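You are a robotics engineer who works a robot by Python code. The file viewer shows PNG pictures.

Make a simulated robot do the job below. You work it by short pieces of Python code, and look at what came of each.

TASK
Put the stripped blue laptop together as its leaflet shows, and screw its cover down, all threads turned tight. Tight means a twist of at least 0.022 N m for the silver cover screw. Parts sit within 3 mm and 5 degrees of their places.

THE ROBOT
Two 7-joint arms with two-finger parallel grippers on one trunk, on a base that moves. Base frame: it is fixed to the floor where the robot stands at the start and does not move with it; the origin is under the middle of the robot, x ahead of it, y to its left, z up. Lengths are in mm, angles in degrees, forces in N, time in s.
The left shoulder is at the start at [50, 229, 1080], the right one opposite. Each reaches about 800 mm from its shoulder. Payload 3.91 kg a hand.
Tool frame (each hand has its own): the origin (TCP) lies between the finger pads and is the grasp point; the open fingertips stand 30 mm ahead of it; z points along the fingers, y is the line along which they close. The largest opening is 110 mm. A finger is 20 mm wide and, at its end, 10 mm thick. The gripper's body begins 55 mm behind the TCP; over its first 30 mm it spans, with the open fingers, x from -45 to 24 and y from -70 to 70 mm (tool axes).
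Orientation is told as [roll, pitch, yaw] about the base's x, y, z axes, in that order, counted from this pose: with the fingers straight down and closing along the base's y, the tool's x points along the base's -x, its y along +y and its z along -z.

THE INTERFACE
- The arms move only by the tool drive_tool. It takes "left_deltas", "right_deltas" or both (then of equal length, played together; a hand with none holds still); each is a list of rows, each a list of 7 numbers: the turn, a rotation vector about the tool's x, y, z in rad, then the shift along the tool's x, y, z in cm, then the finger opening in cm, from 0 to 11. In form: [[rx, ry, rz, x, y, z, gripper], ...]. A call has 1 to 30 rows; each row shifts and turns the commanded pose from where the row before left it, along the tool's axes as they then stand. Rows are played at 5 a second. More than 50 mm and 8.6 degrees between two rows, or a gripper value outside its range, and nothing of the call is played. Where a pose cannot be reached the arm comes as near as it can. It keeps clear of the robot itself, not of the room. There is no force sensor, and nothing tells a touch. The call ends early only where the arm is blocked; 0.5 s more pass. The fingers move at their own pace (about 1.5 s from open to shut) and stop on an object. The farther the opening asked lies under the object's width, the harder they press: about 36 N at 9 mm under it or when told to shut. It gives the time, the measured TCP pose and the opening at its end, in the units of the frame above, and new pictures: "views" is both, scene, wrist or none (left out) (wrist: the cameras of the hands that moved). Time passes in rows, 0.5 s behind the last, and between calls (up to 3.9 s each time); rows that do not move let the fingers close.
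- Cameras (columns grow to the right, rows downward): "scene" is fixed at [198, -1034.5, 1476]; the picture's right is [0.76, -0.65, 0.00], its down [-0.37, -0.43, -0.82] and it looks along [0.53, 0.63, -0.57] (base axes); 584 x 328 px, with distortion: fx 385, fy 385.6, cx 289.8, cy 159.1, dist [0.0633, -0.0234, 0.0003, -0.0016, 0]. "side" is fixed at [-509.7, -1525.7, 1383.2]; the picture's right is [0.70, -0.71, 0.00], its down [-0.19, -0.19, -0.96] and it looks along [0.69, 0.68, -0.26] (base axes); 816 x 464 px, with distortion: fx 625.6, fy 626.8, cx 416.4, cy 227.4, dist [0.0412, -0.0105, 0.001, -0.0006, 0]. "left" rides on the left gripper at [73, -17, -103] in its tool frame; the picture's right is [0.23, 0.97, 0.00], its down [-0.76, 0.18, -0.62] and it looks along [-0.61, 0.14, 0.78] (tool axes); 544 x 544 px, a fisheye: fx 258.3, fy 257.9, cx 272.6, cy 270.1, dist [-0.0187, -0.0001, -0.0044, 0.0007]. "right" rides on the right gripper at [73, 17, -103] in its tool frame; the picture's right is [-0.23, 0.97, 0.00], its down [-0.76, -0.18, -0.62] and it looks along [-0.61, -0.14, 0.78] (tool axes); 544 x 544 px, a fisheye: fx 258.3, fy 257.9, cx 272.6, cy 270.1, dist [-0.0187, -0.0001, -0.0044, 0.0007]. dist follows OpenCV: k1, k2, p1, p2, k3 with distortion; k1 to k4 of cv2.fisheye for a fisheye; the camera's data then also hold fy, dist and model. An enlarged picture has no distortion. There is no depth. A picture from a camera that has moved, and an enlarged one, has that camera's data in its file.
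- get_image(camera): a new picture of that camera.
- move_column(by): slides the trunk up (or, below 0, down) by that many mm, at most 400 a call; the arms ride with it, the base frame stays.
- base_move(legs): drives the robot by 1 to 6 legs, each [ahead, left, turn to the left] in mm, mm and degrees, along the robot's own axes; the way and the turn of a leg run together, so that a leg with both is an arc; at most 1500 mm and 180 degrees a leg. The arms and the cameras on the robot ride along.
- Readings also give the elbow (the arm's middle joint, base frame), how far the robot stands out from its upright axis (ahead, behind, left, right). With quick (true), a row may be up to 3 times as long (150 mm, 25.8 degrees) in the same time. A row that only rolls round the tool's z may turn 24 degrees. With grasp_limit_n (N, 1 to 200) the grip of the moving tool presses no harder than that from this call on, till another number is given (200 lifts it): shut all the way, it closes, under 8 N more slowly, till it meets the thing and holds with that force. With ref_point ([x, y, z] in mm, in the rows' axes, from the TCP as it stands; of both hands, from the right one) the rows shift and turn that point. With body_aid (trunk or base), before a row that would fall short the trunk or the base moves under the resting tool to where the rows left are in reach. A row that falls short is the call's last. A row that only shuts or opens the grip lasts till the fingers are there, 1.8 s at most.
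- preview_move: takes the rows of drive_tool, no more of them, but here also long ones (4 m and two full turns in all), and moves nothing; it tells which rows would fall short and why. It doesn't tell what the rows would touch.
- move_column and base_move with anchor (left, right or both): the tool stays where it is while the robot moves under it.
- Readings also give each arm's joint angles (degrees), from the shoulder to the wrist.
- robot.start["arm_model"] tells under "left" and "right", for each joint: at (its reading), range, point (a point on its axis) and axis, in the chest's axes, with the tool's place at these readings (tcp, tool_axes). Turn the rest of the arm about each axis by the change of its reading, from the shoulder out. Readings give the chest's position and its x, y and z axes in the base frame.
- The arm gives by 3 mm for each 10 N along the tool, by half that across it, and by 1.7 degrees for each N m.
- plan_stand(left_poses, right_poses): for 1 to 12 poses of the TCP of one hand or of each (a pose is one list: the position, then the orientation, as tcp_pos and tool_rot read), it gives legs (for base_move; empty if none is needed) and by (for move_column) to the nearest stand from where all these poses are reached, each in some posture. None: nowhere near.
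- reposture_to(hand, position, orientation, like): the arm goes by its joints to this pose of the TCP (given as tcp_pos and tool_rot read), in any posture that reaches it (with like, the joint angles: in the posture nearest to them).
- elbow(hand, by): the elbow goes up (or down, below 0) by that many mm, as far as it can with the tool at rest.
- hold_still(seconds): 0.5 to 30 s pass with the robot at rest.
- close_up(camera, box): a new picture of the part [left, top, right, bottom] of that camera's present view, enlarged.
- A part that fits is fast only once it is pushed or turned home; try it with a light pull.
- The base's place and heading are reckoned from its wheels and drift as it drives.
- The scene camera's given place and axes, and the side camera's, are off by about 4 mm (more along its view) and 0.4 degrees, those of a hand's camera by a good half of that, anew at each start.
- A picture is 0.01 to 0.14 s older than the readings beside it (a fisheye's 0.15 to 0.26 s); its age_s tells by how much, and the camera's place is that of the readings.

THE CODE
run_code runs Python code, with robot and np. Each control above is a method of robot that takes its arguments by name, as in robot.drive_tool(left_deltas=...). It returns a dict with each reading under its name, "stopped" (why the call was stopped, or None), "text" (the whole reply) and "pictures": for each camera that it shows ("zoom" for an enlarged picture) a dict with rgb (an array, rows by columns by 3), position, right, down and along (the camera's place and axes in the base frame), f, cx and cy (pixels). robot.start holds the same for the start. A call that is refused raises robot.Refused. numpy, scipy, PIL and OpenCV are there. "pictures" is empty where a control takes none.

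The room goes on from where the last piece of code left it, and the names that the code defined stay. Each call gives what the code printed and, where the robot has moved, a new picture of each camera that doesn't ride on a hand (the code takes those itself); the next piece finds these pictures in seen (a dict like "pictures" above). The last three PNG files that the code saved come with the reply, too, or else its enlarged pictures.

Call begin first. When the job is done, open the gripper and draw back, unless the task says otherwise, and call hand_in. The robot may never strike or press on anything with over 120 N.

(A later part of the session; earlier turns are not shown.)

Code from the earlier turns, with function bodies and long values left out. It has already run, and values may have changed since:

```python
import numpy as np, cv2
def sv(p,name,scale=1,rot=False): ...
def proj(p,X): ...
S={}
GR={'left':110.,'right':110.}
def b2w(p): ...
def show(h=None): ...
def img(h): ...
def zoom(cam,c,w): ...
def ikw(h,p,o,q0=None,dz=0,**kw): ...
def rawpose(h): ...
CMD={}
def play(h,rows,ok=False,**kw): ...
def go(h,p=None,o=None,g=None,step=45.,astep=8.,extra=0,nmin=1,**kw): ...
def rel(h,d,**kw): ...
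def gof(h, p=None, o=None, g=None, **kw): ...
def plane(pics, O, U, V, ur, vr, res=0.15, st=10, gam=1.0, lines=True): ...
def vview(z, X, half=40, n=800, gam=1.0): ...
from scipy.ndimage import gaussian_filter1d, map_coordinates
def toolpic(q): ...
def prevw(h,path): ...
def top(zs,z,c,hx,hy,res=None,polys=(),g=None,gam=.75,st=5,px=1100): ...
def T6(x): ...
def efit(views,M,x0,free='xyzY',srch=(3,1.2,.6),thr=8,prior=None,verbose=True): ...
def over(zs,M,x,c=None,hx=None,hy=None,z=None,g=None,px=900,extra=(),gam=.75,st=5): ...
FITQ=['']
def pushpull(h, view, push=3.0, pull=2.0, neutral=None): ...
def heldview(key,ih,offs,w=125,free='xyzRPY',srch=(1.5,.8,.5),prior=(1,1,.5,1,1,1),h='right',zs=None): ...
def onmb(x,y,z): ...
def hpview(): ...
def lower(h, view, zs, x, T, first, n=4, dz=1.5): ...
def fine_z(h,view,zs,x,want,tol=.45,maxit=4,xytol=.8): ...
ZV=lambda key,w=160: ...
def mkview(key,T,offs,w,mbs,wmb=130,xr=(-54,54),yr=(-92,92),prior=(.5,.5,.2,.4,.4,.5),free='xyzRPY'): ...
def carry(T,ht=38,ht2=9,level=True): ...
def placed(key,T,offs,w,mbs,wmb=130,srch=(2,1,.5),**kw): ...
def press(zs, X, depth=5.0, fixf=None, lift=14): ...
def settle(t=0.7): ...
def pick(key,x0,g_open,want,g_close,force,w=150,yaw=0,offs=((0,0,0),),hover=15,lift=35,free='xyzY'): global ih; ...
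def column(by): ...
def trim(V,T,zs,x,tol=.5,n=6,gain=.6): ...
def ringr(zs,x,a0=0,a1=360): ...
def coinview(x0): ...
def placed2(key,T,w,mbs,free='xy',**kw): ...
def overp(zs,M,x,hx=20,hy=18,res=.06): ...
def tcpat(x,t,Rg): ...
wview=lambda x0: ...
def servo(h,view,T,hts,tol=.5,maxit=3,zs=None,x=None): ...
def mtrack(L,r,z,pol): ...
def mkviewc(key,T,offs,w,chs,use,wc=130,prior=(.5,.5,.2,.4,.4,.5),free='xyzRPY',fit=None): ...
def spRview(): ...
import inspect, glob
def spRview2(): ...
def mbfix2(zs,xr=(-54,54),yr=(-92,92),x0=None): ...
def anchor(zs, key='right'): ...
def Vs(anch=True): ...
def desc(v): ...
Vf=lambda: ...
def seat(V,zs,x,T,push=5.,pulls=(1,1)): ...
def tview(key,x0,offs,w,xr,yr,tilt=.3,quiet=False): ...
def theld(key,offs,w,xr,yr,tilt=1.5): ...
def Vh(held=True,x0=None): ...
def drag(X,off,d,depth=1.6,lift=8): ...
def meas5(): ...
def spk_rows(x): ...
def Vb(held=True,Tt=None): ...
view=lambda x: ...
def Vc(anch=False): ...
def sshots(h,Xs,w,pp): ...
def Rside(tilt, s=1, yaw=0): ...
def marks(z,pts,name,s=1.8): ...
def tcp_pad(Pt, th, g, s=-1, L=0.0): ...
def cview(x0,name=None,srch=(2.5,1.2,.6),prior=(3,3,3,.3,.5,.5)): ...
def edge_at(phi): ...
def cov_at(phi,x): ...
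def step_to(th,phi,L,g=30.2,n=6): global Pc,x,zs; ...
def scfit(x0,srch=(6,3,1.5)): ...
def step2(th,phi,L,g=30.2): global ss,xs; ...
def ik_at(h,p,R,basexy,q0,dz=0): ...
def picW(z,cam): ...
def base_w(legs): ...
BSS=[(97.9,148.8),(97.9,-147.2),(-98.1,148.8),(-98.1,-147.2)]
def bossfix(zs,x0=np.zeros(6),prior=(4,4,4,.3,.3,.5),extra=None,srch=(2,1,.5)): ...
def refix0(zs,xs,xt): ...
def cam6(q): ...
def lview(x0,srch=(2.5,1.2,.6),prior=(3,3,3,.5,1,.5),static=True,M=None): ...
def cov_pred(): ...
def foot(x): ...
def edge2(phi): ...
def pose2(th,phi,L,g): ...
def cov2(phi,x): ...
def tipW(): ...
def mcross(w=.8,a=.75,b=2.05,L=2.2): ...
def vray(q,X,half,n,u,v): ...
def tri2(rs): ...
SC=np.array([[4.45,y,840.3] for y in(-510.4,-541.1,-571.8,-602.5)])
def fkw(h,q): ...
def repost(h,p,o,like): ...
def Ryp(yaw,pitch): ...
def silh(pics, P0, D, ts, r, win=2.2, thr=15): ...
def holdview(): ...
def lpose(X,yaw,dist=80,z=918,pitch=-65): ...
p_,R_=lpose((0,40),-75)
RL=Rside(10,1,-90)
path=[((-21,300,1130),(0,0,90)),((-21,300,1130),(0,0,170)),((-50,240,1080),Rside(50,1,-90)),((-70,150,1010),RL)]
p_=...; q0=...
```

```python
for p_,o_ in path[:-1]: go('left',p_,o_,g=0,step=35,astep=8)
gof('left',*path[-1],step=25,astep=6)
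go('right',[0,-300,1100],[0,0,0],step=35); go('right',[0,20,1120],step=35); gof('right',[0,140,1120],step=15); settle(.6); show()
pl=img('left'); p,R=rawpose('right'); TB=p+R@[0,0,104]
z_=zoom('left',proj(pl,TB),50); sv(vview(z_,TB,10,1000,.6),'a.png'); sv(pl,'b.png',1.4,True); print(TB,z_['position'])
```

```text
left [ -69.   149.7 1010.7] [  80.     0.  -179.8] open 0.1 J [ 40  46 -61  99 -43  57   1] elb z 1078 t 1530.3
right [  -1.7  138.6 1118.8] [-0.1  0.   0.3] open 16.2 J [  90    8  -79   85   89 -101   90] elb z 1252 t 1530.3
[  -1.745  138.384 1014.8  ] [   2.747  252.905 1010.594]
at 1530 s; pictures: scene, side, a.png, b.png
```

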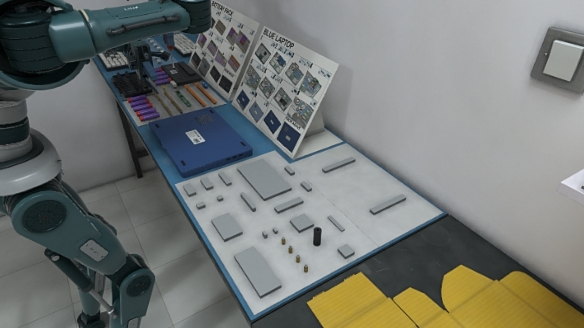

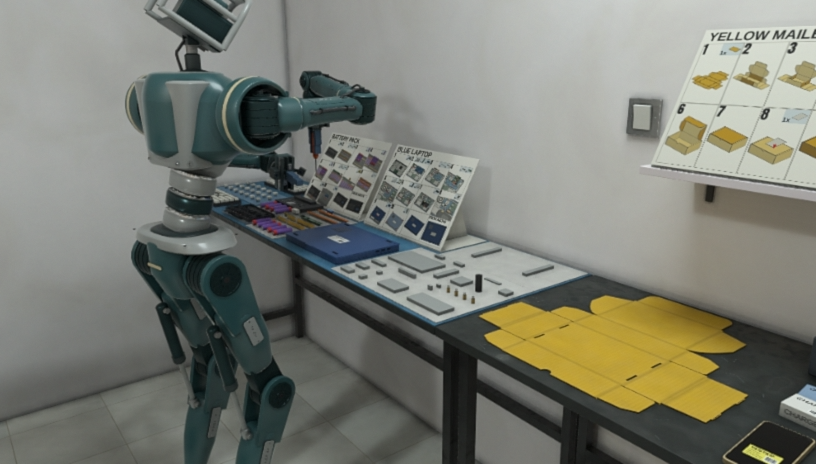

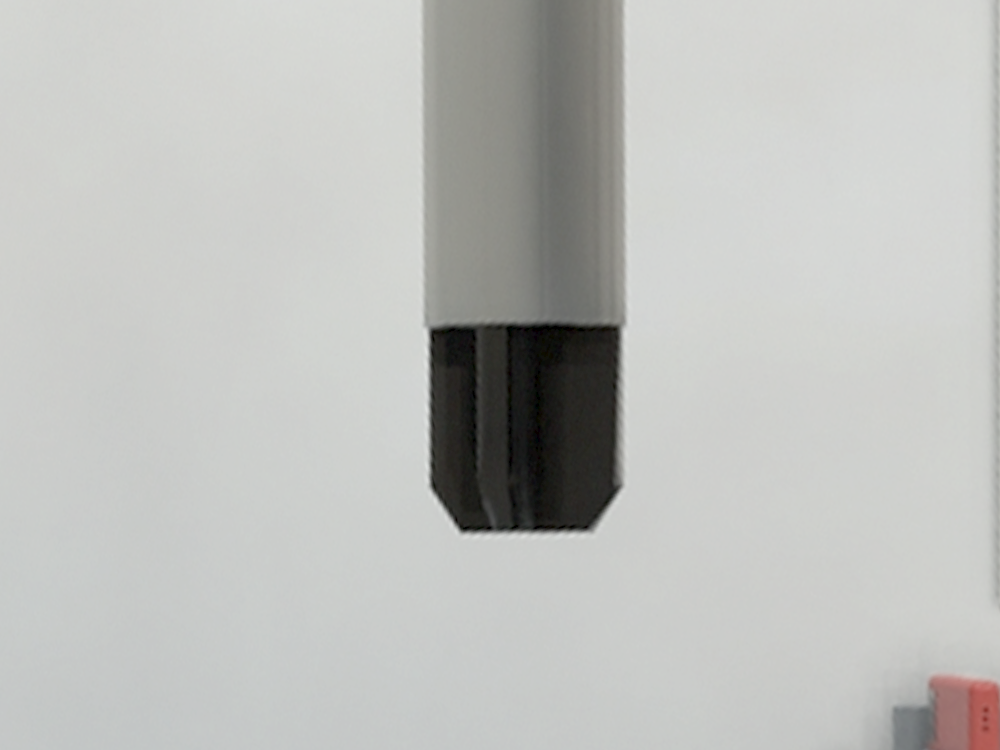

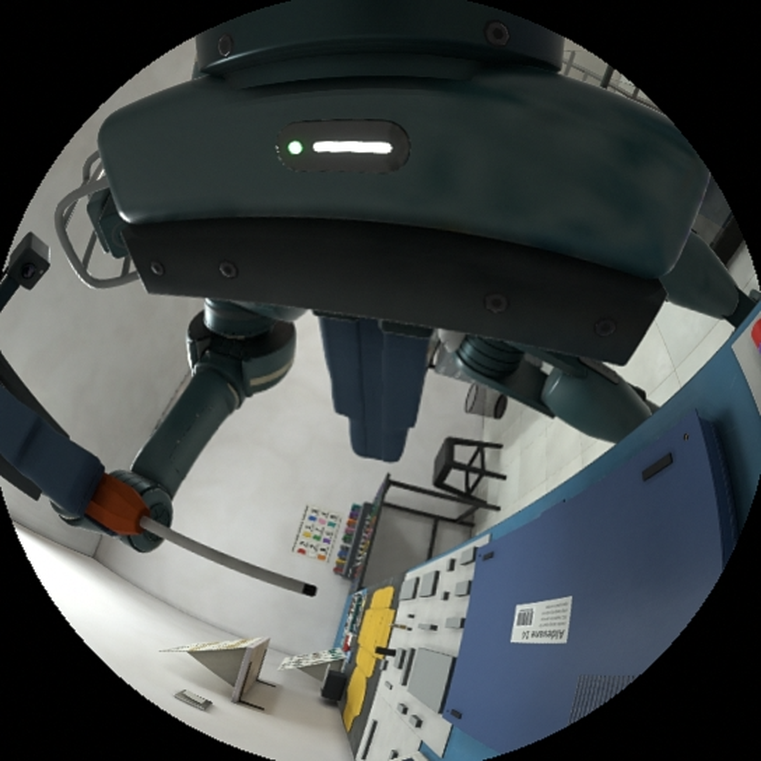

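```python
def roll(h,deg,rate=20.,dz=0.):
    # pure roll about the tool's z; deg>0: counter-clockwise seen from above (tool pointing down); dz: rise in mm
    n=max(1,int(np.ceil(abs(deg)/rate))); return play(h,[[0,0,-np.radians(deg)/n,0,0,-dz/10/n,GR[h]/10]]*n)
P0=cam6(pl); ims=[]; rec=[]
def bitshot():
    pl=img('left'); plc=refix0([pl],cam6(pl),P0)[0]; zz=[zoom('left',proj(plc,TB+[0,0,dz]),60) for dz in(0,25)]; zz=refix0(zz,cam6(pl),P0)
    o,U=silh(zz,TB,[0,0,1],np.array([2,3,4,5,28,30,32,34.]),2,2.4)
    s_=plane(zz[:1],TB,U,[0,0,1],(o[0,1]-.8,o[0,1]+.8),(-6,4),.02,0).astype(float).mean((1,2)); d=gaussian_filter1d(s_,3,order=1)
    return zz,o,4-d.argmax()*.02,4-d.argmin()*.02
yaw=0
for dy in (-45,90,90,90,-45,-90,-90):
    roll('right',dy); yaw+=dy; settle(.7); zz,o,zt,zsh=bitshot()
    print(yaw,'low %.2f high %.2f w %.2f tip %.2f shoulder %.2f'%(o[o[:,0]<10,1].mean(),o[o[:,0]>10,1].mean(),o[:,2].mean(),zt,zsh),np.round(S['right_joint angles']).astype(int)); rec.append((yaw,o[o[:,0]<10,1].mean(),o[o[:,0]>10,1].mean()))
    ims.append(vview(zz[0],TB+[0,0,-1],4.5,340,.55))
sv(np.vstack([np.hstack(ims[:4]),np.hstack(ims[4:]+[ims[0]*0])]),'a.png')
```

```text
-45 low 0.34 high 0.28 w 4.06 tip -2.82 shoulder 1.40 [  92    8  -80   85   91 -100  136]
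45 low 0.96 high 0.87 w 4.01 tip -3.10 shoulder 1.02 [  90    8  -79   86   89 -101   46]
135 low -1.26 high -1.02 w 3.98 tip -2.52 shoulder 1.60 [  90    8  -79   85   89 -101  -44]
225 low -1.40 high -1.18 w 4.02 tip -2.06 shoulder 2.16 [  89    8  -79   85   88 -101 -134]
180 low -0.92 high -0.68 w 4.00 tip -2.46 shoulder 1.74 [  89    8  -78   85   88 -101  -90]
90 low -0.85 high -0.72 w 3.98 tip -2.40 shoulder 1.72 [  88    8  -78   86   87 -102    1]
0 low 0.56 high 0.42 w 4.01 tip -2.96 shoulder 1.24 [  88    8  -79   86   88 -100   91]
at 1544 s; pictures: scene, side, a.png
```

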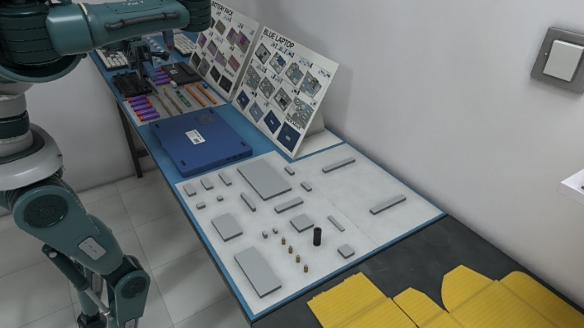

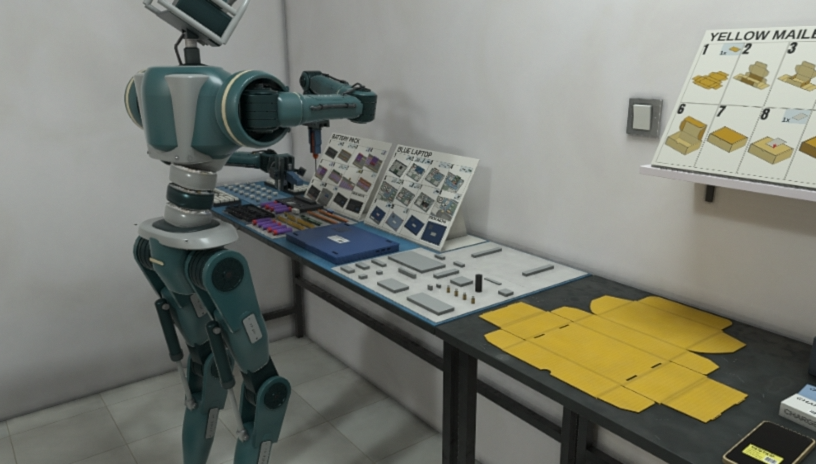

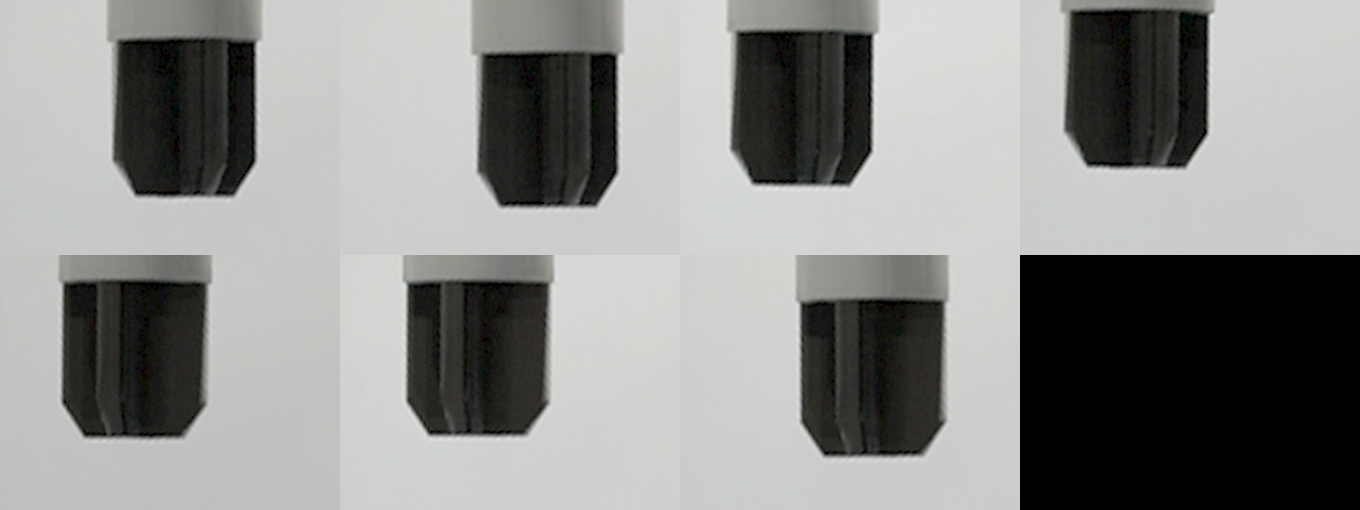

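```python
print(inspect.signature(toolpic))
go('right',[0,20,1110],step=25); go('right',[0,-300,1050],[0,0,22.5],step=35); gof('right',[4.4,-510.4,965],step=25); settle(.6); show('right')
pp=img('right'); p,R=pp['tcp']; z_=zoom('right',proj(pp,p+R@[0,0,112]),40)
def tpic(q):
    p,R=q['tcp']; t=dict(q); F=np.diag([1.,-1,-1])   # tool frame turned so that z is up: (x,-y,-z)
    t['position']=F@R.T@(q['position']-p)
    for k in('right','down','along'): t[k]=F@R.T@q[k]
    t['tcp']=(np.zeros(3),F); return t
tq=tpic(z_); print(tq['position'])
o,U=silh([tq],[0,0,0],[0,0,1],np.arange(-100,-80,3.),2,2); print(np.round(o,2).tolist(),U)
sv(top([tq],-103,(0,0),9,9,px=900,st=2),'a.png'); sv(z_,'b.png',1.6,True)
```

```text
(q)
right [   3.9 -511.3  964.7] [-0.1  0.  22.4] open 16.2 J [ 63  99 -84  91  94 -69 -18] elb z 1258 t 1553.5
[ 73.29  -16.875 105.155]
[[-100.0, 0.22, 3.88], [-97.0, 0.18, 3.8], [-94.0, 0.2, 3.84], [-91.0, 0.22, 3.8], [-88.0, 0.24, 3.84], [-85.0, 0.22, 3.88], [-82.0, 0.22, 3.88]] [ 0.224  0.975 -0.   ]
at 1554 s; pictures: scene, side, a.png, b.png
```

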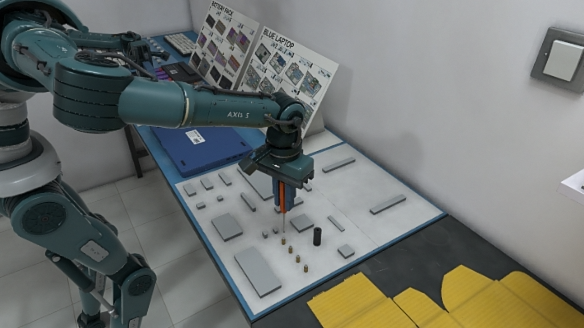

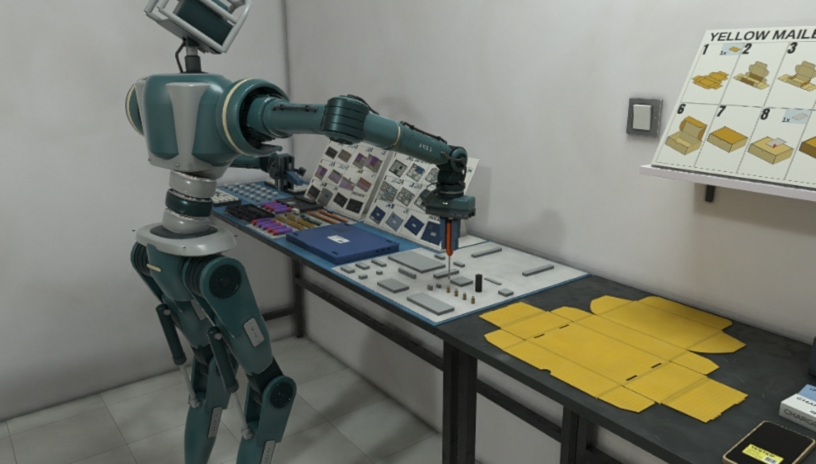

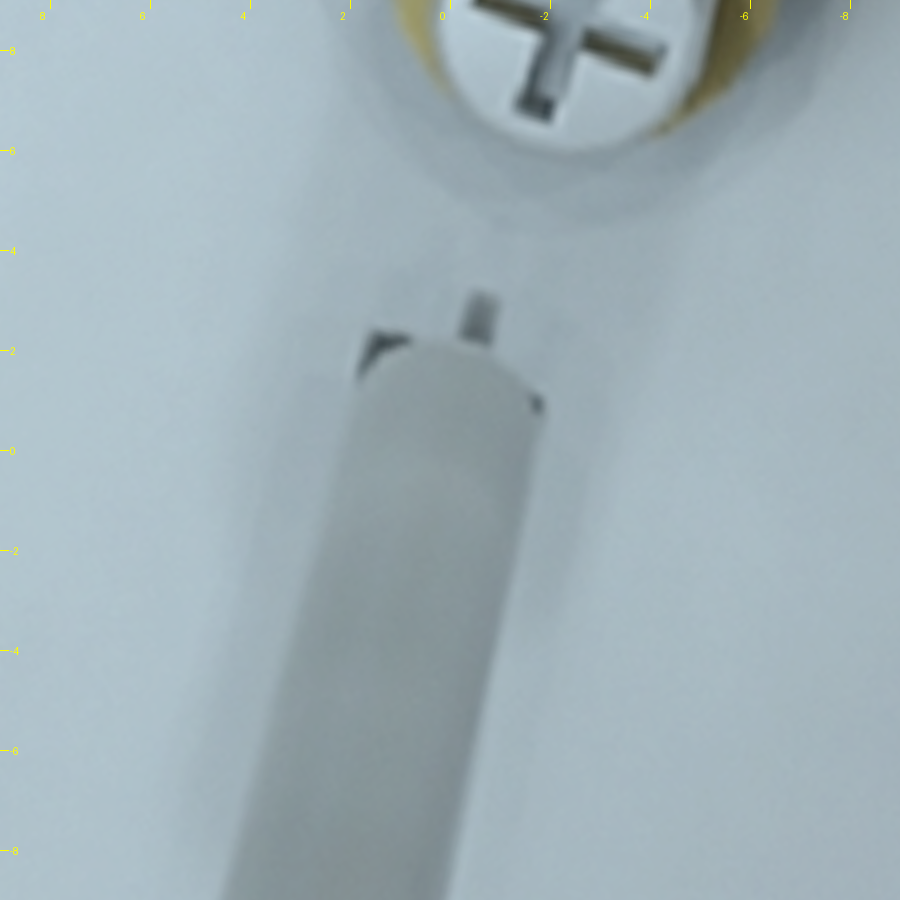

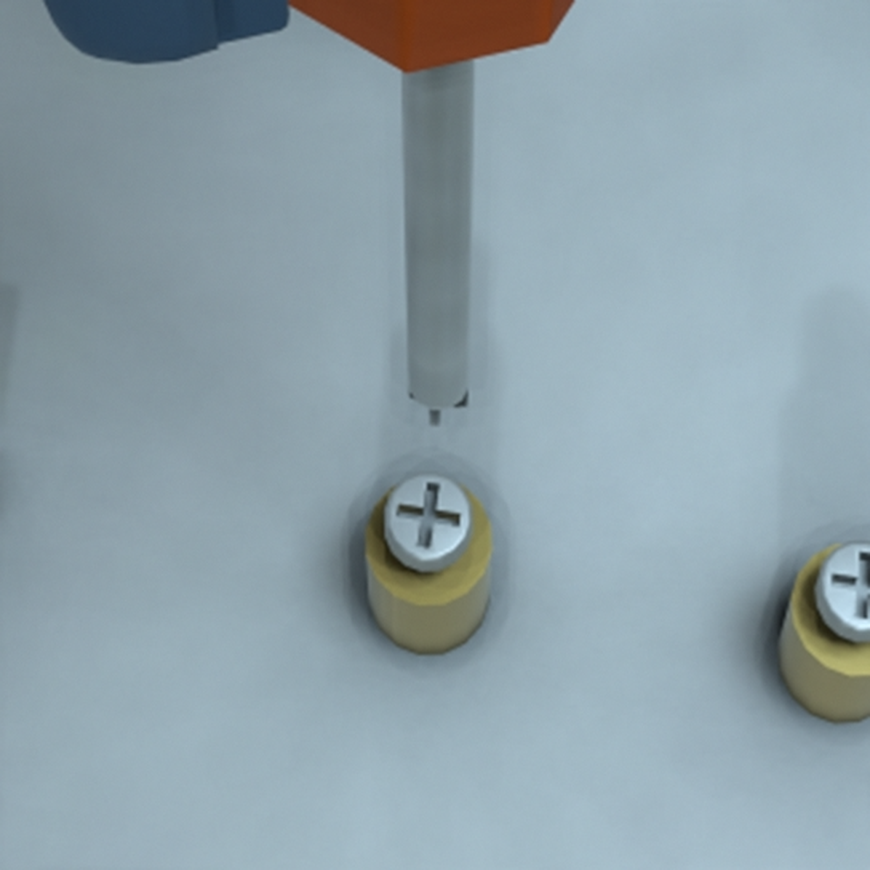

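```python
BIT=np.array([.25,-.17,107.]); BYAW=-22.5
MX=mcross()
def marc(az,half,r,z,pol,k=24):
    a=np.radians(az+np.linspace(-half,half,k)); n=np.c_[np.cos(a),np.sin(a)]; return np.c_[r*n,np.full(k,z),n,np.full(k,pol)]
def wrap90(a): return (a+45)%90-45
def crossfit(z_,X,srch=1.2):
    # template search for the dark cross on the head's top, then edge fit
    res=.05; h=3.4; a=plane([z_],np.array(X,float),[1,0,0],[0,1,0],(-h,h),(-h,h),res,0).astype(np.float32).mean(2); best=None
    u=np.arange(-2.4,2.4,res); A,B=np.meshgrid(u,-u); disk=(A**2+B**2<2.4**2)
    for yw in np.arange(-45,45,3.):
        c,s=np.cos(np.radians(yw)),np.sin(np.radians(yw)); P=np.abs(A*c+B*s); Q=np.abs(-A*s+B*c)
        t=-(((P<2.2)&(Q<.4))|((Q<2.2)&(P<.4))).astype(np.float32); t=(t-t[disk].mean())*disk
        m=cv2.matchTemplate(a,cv2.GaussianBlur(t.astype(np.float32),(0,0),2),cv2.TM_CCORR); _,v,_,l=cv2.minMaxLoc(m)
        if best is None or v>best[0]: best=(v,yw,l)
    v,yw,l=best; x0=np.r_[X[0]-1+l[0]*res,X[1]+1-l[1]*res,X[2],0,0,yw]
    return efit([z_],MX,x0,'xyY',(.3,),thr=10,verbose=False)
def rimfit(z_,X,srch=(1.5,.7,.4)):
    o=z_['position']; az=np.degrees(np.arctan2(o[1]-X[1],o[0]-X[0]))
    return efit([z_],marc(az,85,2.93,-2.3,0),np.r_[X[:3],0,0,0],'xy',srch,thr=10,verbose=False)
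def bitW(q): p,R=q['tcp']; return p+R@BIT
xr=rimfit(z_,SC[0]); print(xr,FITQ[0]); xx=crossfit(z_,xr[:3]); print(xx,FITQ[0],bitW(z_))
o=z_['position']; az=np.degrees(np.arctan2(o[1]-xr[1],o[0]-xr[0]))
sv(over([z_],MX,xx,hx=6,hy=6,extra=[(marc(az,85,2.93,-2.3,0),xr)],st=2),'a.png')
```

```text
[   3.483 -509.616  840.3      0.       0.       0.   ] n 18/24 inl 15 med 0.07
[   2.343 -510.253  840.3      0.       0.      -0.953] n 36/52 inl 36 med 0.06 [   4.306 -510.576  856.78 ]
at 1554 s; pictures: a.png
```

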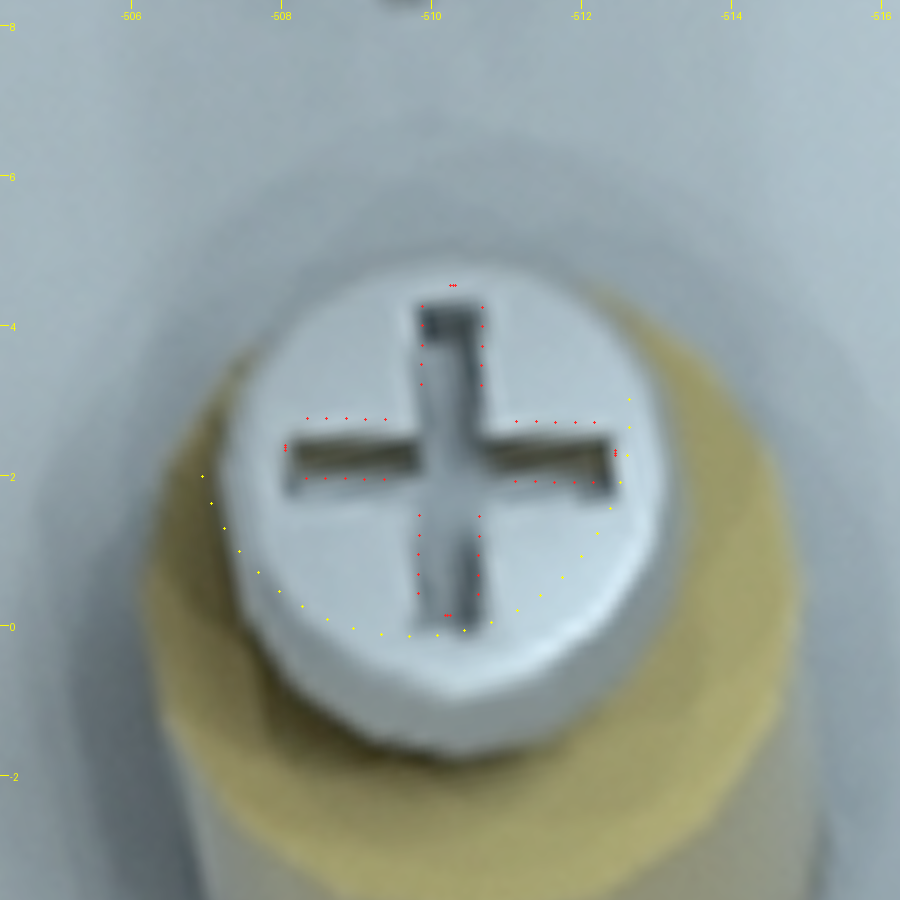

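```python
import inspect
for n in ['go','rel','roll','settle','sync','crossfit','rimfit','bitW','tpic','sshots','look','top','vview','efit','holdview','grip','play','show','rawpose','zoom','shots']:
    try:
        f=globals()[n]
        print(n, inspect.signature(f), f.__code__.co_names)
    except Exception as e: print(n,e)
print(CMD['right'], GR)
show('right') if False else None
```

```text
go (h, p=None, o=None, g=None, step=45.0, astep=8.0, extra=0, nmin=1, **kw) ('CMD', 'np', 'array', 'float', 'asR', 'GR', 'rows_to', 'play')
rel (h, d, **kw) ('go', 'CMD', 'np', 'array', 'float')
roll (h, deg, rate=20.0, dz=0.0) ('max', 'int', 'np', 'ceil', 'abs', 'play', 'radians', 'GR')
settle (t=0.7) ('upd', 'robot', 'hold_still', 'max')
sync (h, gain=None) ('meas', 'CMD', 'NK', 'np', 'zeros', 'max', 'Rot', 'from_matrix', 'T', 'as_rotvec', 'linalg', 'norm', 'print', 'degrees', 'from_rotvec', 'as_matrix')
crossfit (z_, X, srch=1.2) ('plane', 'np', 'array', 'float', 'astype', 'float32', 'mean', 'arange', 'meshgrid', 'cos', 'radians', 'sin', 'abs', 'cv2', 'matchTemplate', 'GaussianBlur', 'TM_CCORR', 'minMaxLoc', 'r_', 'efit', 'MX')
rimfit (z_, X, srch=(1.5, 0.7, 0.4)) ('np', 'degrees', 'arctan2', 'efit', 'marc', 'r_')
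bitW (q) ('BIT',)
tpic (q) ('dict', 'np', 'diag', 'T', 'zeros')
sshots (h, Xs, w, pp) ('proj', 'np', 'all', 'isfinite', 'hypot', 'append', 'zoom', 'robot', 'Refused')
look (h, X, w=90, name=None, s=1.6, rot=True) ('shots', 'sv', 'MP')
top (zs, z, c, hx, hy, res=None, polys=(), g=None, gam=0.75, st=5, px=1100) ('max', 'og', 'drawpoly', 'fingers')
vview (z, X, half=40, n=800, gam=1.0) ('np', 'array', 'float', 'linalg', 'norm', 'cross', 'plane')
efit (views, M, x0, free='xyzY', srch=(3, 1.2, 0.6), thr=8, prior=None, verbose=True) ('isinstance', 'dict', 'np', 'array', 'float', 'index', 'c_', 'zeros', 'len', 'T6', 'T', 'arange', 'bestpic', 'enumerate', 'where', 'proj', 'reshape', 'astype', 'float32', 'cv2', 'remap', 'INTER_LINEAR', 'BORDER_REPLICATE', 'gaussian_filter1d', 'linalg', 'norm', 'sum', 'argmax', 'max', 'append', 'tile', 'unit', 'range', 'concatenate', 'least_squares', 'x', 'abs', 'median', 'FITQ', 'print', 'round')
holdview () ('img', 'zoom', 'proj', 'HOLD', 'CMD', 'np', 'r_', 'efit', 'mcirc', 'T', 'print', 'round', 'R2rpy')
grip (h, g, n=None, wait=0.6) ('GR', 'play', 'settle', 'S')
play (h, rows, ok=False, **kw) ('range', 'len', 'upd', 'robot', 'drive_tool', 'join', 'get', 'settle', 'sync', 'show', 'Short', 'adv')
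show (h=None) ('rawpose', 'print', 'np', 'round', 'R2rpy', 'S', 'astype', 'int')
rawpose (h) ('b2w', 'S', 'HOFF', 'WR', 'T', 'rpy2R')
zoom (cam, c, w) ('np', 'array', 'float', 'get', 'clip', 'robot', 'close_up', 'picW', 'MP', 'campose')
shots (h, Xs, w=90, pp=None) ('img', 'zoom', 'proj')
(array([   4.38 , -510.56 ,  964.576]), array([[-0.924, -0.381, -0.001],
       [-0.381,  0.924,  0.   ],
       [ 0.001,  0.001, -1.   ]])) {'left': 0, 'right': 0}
at 1554 s; pictures: none, as the robot has not moved
```

```python
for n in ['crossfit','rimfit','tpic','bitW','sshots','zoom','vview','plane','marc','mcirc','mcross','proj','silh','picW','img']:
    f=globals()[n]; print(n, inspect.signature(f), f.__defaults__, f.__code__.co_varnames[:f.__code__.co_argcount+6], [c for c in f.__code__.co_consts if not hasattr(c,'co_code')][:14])
q=img('right'); print(type(q), q.keys() if isinstance(q,dict) else None)
X=np.array([2.5,-510.3,840.3])
z=zoom('right',proj(q,X),60)
print(z.keys(), z['rgb'].shape, z['f'])
sv(z['rgb'],'a')
print(bitW(q))
```

```text
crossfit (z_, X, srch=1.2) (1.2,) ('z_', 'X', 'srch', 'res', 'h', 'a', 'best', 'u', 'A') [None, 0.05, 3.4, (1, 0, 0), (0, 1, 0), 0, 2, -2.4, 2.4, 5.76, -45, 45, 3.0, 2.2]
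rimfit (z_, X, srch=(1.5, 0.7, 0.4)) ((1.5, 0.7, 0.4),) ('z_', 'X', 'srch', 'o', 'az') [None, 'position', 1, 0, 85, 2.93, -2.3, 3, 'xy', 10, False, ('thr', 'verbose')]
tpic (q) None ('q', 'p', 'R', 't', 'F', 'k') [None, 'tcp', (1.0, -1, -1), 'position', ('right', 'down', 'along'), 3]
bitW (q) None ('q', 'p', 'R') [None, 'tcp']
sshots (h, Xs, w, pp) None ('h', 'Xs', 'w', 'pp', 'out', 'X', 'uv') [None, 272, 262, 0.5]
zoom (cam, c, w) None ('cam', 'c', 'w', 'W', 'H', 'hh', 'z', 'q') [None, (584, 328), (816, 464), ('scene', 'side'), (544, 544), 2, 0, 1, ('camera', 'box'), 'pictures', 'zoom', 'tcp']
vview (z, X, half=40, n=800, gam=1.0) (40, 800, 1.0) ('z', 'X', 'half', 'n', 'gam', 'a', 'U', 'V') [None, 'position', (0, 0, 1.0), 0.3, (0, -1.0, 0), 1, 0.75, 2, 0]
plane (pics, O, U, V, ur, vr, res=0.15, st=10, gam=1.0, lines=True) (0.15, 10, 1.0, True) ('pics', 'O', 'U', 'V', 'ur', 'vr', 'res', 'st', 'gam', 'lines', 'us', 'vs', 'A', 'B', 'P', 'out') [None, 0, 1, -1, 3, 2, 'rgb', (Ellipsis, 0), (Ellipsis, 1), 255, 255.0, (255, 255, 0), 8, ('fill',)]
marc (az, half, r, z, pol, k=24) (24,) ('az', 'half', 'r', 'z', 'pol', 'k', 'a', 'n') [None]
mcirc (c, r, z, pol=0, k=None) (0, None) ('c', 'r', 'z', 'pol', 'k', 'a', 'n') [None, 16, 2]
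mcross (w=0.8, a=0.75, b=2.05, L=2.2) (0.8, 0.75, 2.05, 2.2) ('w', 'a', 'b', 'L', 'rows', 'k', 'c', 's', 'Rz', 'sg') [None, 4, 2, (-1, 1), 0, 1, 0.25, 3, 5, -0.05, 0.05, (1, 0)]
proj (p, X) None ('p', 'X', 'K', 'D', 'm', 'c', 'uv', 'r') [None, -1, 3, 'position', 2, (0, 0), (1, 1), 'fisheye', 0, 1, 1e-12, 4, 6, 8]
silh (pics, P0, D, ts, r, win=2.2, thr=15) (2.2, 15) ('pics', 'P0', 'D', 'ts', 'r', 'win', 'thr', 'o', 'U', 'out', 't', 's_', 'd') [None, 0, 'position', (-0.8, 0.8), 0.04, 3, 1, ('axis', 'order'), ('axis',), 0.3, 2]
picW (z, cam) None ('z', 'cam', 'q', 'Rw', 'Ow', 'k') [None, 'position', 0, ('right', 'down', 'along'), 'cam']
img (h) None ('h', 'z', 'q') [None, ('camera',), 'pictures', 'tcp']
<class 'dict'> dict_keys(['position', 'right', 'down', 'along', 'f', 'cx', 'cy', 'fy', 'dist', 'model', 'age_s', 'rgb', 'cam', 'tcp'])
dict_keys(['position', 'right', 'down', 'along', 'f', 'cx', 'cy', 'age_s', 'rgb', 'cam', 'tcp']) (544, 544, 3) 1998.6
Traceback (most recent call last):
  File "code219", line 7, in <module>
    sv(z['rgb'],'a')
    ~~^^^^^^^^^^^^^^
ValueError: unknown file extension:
at 1554 s; pictures: 3679_zoom.png
```

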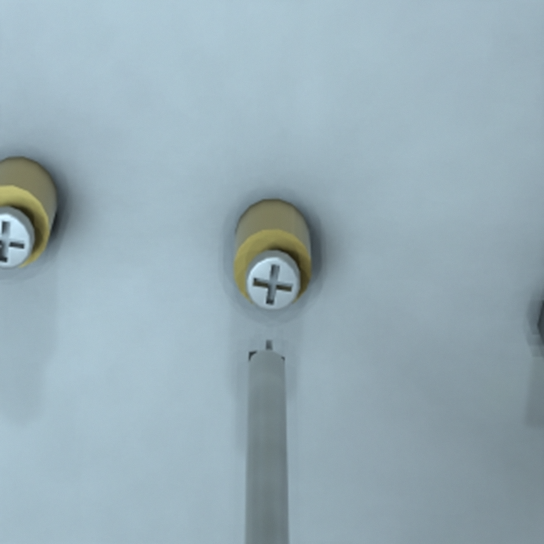

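```python
def sfit(z,X):
    c=crossfit(z,X)
    if np.hypot(*(c[:2]-np.array(X)[:2]))>0.6: c=crossfit(z,np.r_[c[:2],X[2]])
    r=rimfit(z,np.r_[c[:2],X[2]],srch=(0.7,0.5,0.4))
    return c,r
c,r=sfit(z,X); print(c,r,bitW(z))
im=top([z],840.3,(2.3,-510.3),7,7,px=800,st=1)
sv(im,'a.png')
```

```text
[   2.117 -510.275  840.3      0.       0.      -0.043] [   2.722 -510.022  840.3      0.       0.       0.   ] [   4.306 -510.576  856.78 ]
at 1554 s; pictures: a.png
```

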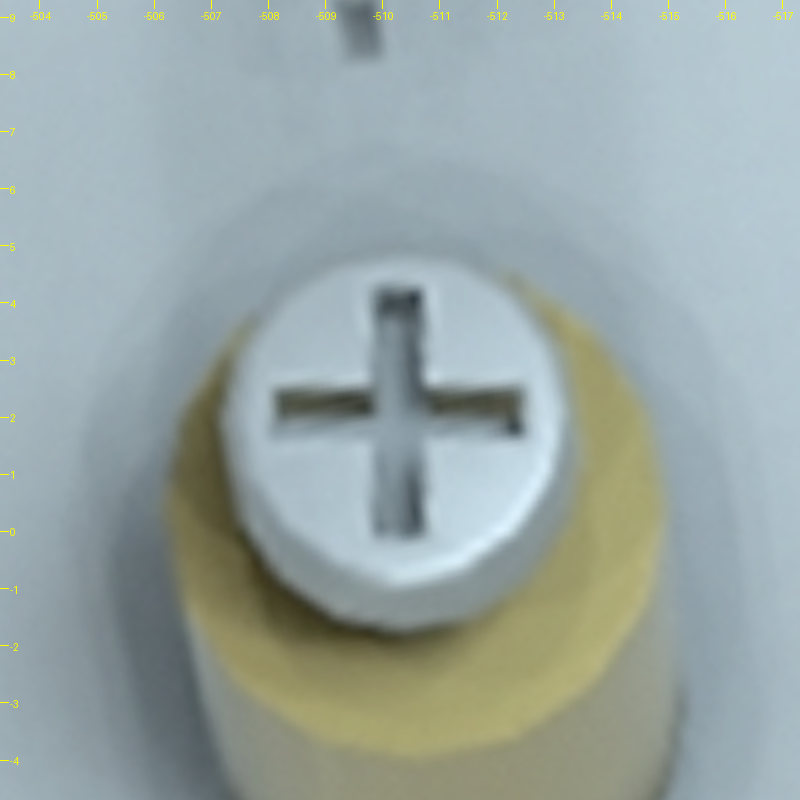

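```python
rel('right',(-2.2,0.3,-12),step=6); settle(0.8)
def sview(X,w=50,name='a.png',fit=True):
    q=img('right'); z=zoom('right',proj(q,X),w)
    b=bitW(z)
    c=None
    if fit:
        c=crossfit(z,X); c=crossfit(z,np.r_[c[:2],X[2]])
        print('cross',c[:3].round(2),'ang',np.degrees(c[5]).round(1) if abs(c[5])<0.8 else c[5],'bit',b.round(2),'d',(c[:3]-b).round(2))
    else: print('bit',b.round(2))
    if name: sv(z['rgb'],name)
    return z,c,b
z,c,b=sview(np.array([2.2,-510.3,840.3]),45)
```

```text
cross [   2.26 -510.19  840.3 ] ang -16.0 bit [   3.07 -509.73  844.48] d [-0.81 -0.47 -4.18]
at 1555 s; pictures: scene, side, a.png
```

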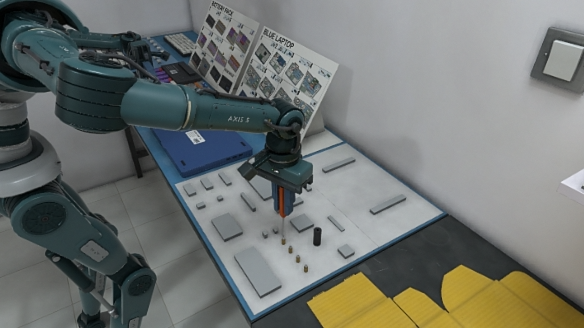

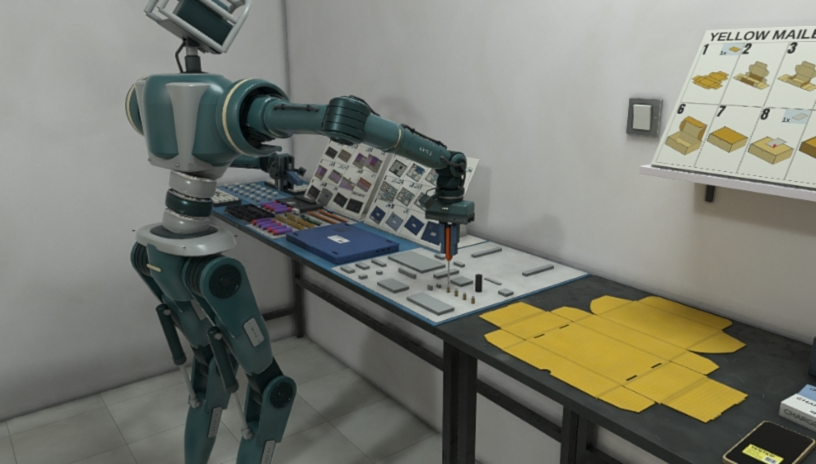

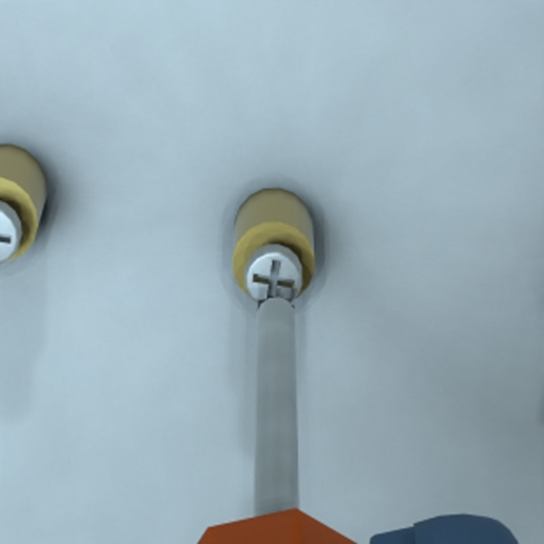

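```python
print(z['f'])
im=top([z],840.3,(3,-510.3),7,7,px=800,st=1)
sv(im,'a.png')
show('right')
```

```text
2029.3
right [   3.3 -510.6  952.6] [ 0.   0.  22.4] open 16.2 J [ 62  99 -85  90  94 -67 -18] elb z 1259 t 1555.4
at 1555 s; pictures: a.png
```

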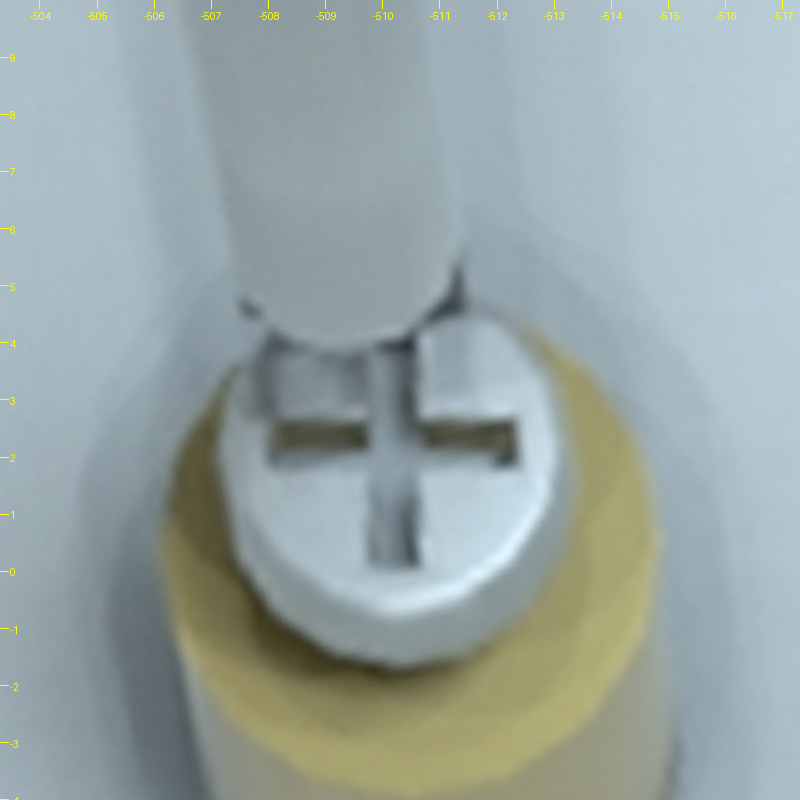

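```python
XS=np.array([2.25,-510.2,840.3])
rel('right',(-0.6,-0.4,-2.6),step=3); settle(0.8)
z,c,b=sview(XS,45,name=None)
sv(top([z],840.3,(3,-510.3),7,7,px=800,st=1),'a.png')
```

```text
cross [   1.58 -509.69  840.3 ] ang 11.947929557214918 bit [   1.1  -509.69  843.13] d [ 0.48 -0.   -2.83]
at 1557 s; pictures: scene, side, a.png
```

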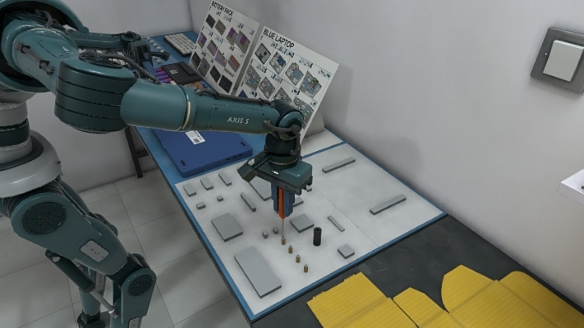

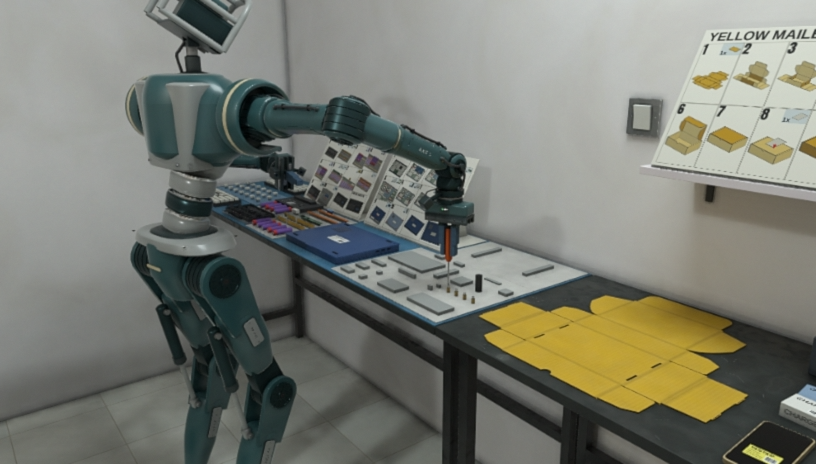

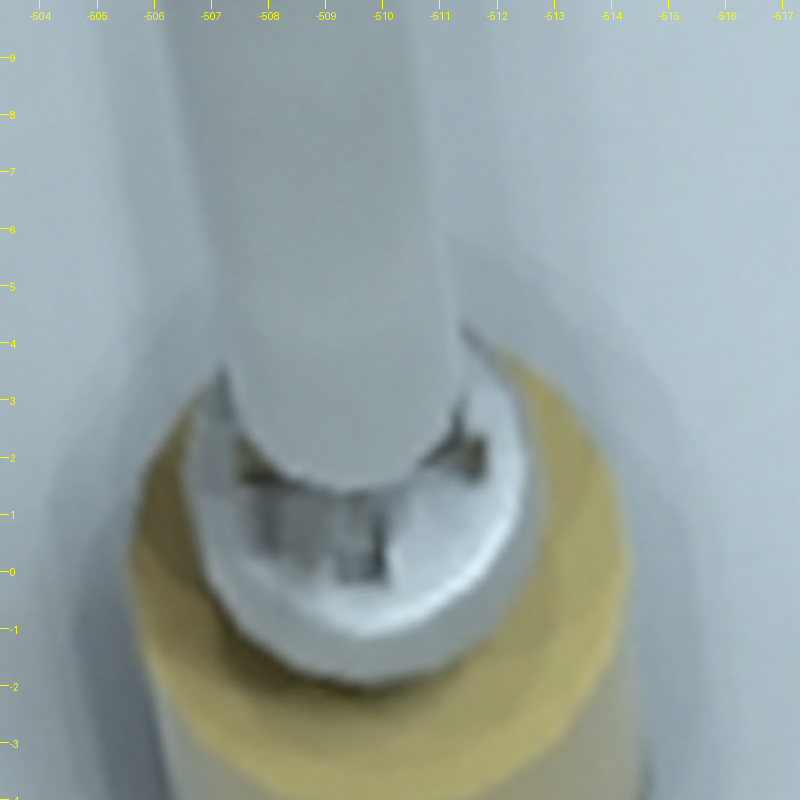

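```python
qs=img('scene') if False else None
try:
    qs=picW(robot.get_image(camera='scene')['pictures']['scene'],'scene')
except Exception as e: print(e)
print(qs['position'], proj(qs,XS), np.linalg.norm(qs['position']-XS))
zs=zoom('scene',proj(qs,XS+[0,0,20]),97)
print(zs['rgb'].shape, zs['f'])
from PIL import Image
Image.fromarray(zs['rgb']).resize((1168,656),Image.BICUBIC).save('a.png')
```

```text
[ -310.574 -1026.796  1476.   ] [284.554 239.718] 876.8382892853082
(327, 584, 3) 2324.7
at 1557 s; pictures: a.png
```

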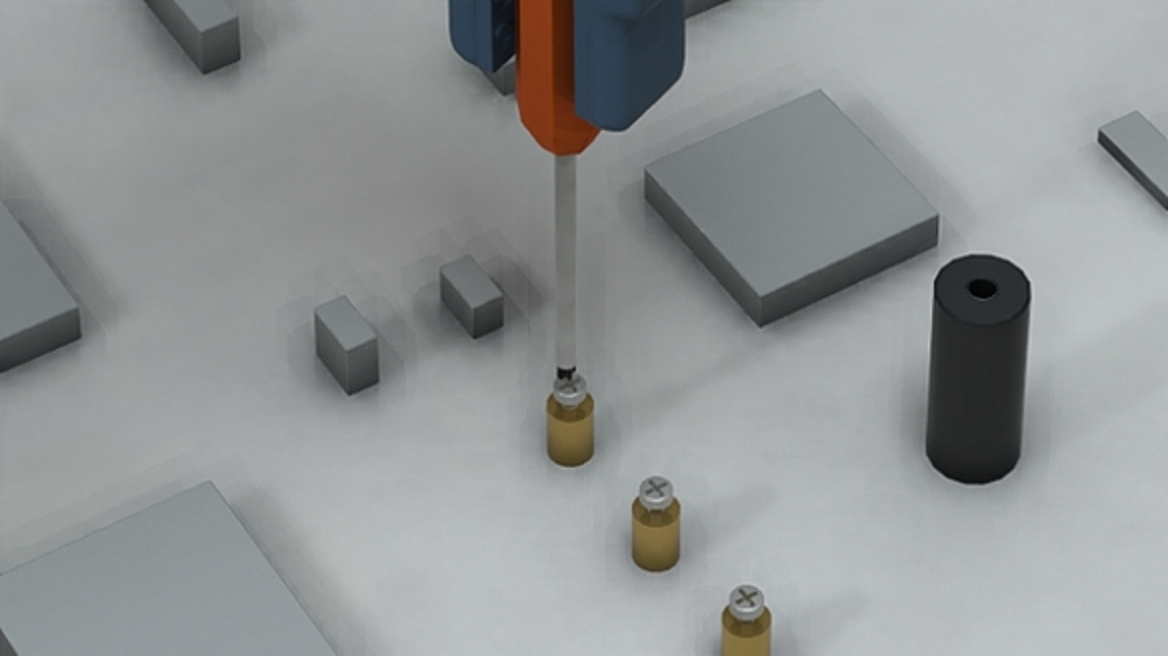

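```python
def scz(X,half=9,n=700,cam='scene'):
    q=picW(robot.get_image(camera=cam)['pictures'][cam],cam)
    zs=zoom(cam,proj(q,X),97 if cam=='scene' else 136)
    return zs,vview(zs,X,half,n)
zs,im=scz(XS)
sv(im,'a.png')
```

```text
at 1557 s; pictures: a.png
```

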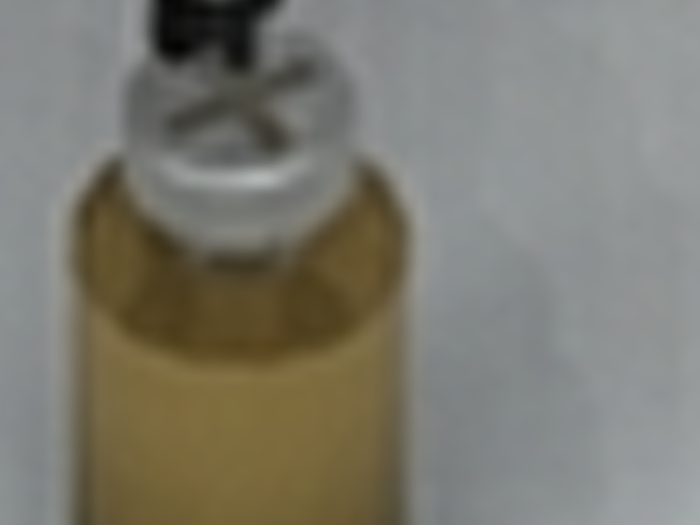

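```python
from scipy.ndimage import gaussian_filter1d
def scprof(zs,X,dzs,half=7,res=0.04):
    # lateral profiles on vertical plane through X facing the camera
    a=np.array(X)-zs['position']; a[2]=0; a/=np.linalg.norm(a); U=np.cross(a,[0,0,1.])
    s=np.arange(-half,half,res); out=[]
    for dz in dzs:
        P=np.array(X)+s[:,None]*U+[0,0,dz]
        uv=proj(zs,P).astype(np.float32)
        out.append(cv2.remap(zs['rgb'].astype(np.float32),uv[None,:,0],uv[None,:,1],cv2.INTER_CUBIC)[0])
    return s,np.mean(out,0),U
def cylc(zs,X,dzs,r,half=8):
    s,p,U=scprof(zs,X,dzs,half)
    g=np.linalg.norm(gaussian_filter1d(p,4,axis=0,order=1),axis=1)
    best=None
    for k in range(int(2*(r-0.25)/0.04),int(2*(r+0.25)/0.04)+1):
        v=np.sqrt(g[:-k]*g[k:]); i=np.argmax(v)
        if best is None or v[i]>best[0]: best=(v[i],(s[i]+s[i+k])/2,k*0.04)
    return best[1],best[2],U
# scene-frame location of screw 1
a=XS-zs['position']; a/=np.linalg.norm(a); U=np.cross(a,[0,0,1.]);U/=np.linalg.norm(U); V=np.cross(U,a)
XSs=XS-2.8*U+4.0*V
def scoff(X):
    zs,im=scz(X)
    c1=cylc(zs,X,np.arange(-16,-11,0.4),4.35); c2=cylc(zs,X,np.arange(12,24,0.4),2.0)
    print('cup',np.round(c1[:2],2),'shaft',np.round(c2[:2],2),'screw-bit along',c1[2].round(2),'=',round(c1[0]-c2[0],2))
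    return zs,im
zs,im=scoff(XSs)
rel('right',(0.4,0,0)); settle(0.8)
zs,im=scoff(XSs); sv(im,'b.png')
z,c,b=sview(XS,45,name=None)
sv(top([z],840.3,(3,-510.3),7,7,px=700,st=1),'a.png')
```

```text
cup [-0.08  8.72] shaft [-0.76  3.92] screw-bit along [ 0.86 -0.51  0.  ] = 0.68
cup [-0.08  8.72] shaft [0.34 3.8 ] screw-bit along [ 0.86 -0.51  0.  ] = -0.42
cross [   0.56 -510.08  840.3 ] ang 12.6 bit [   1.05 -510.56  841.67] d [-0.48  0.47 -1.37]
at 1558 s; pictures: scene, side, b.png, a.png
```

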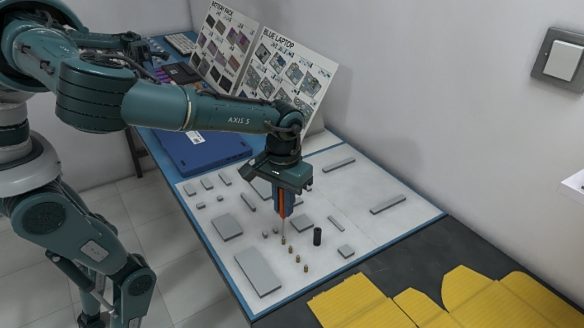

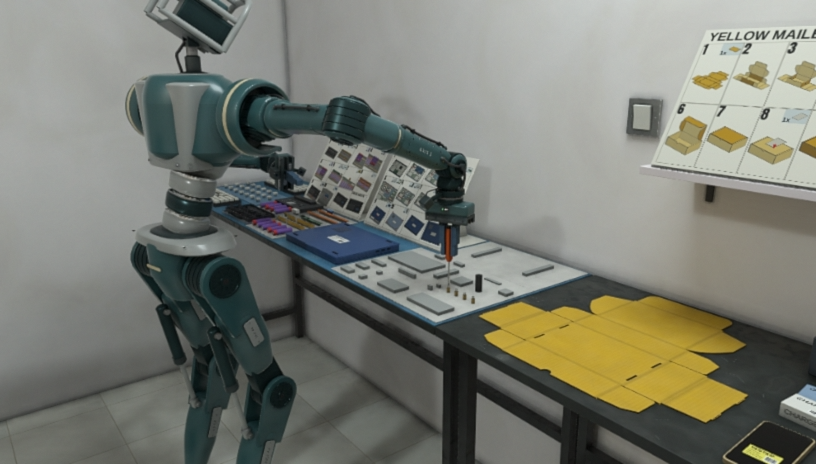

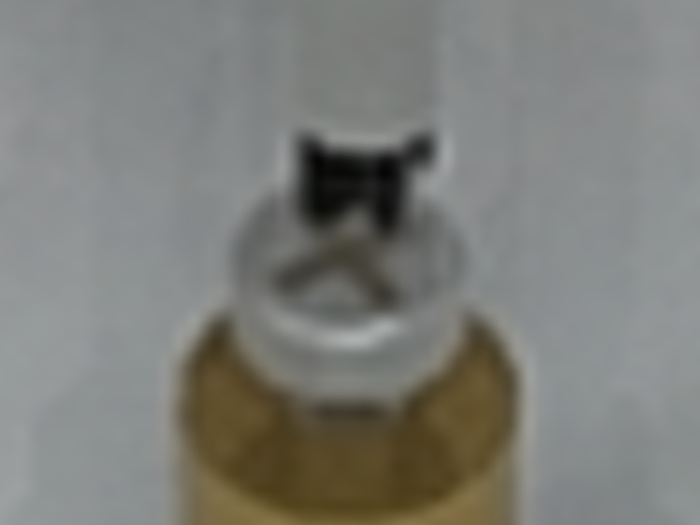

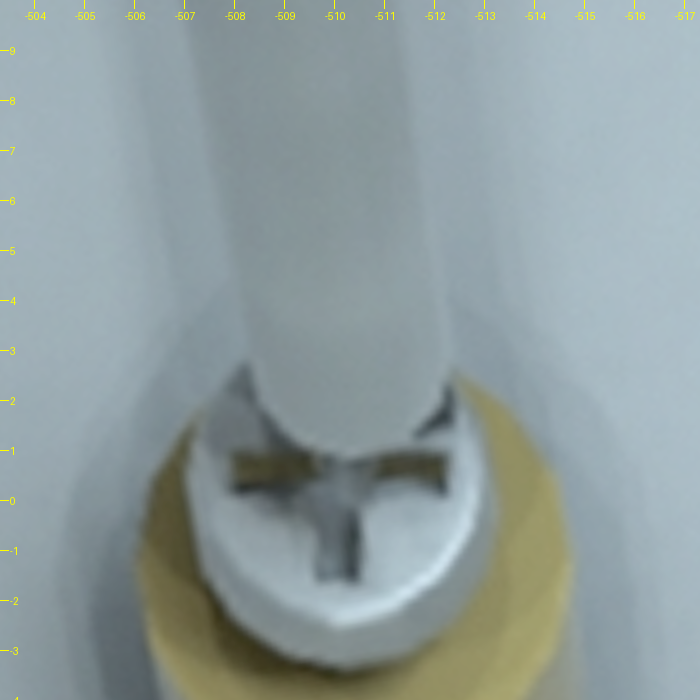

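```python
rel('right',(-0.15,0.1,-2.5),step=1); settle(0.8)
zs,im=scoff(XSs); sv(im,'b.png')
z,c,b=sview(XS,45,name=None,fit=False)
sv(top([z],840.3,(2,-510.3),7,7,px=700,st=1),'a.png'); print(CMD['right'][0])
```

```text
cup [-0.1   8.76] shaft [0.42 3.88] screw-bit along [ 0.86 -0.51  0.  ] = -0.52
bit [   2.31 -509.37  839.99]
[   1.83  -510.56   947.476]
at 1560 s; pictures: scene, side, b.png, a.png
```

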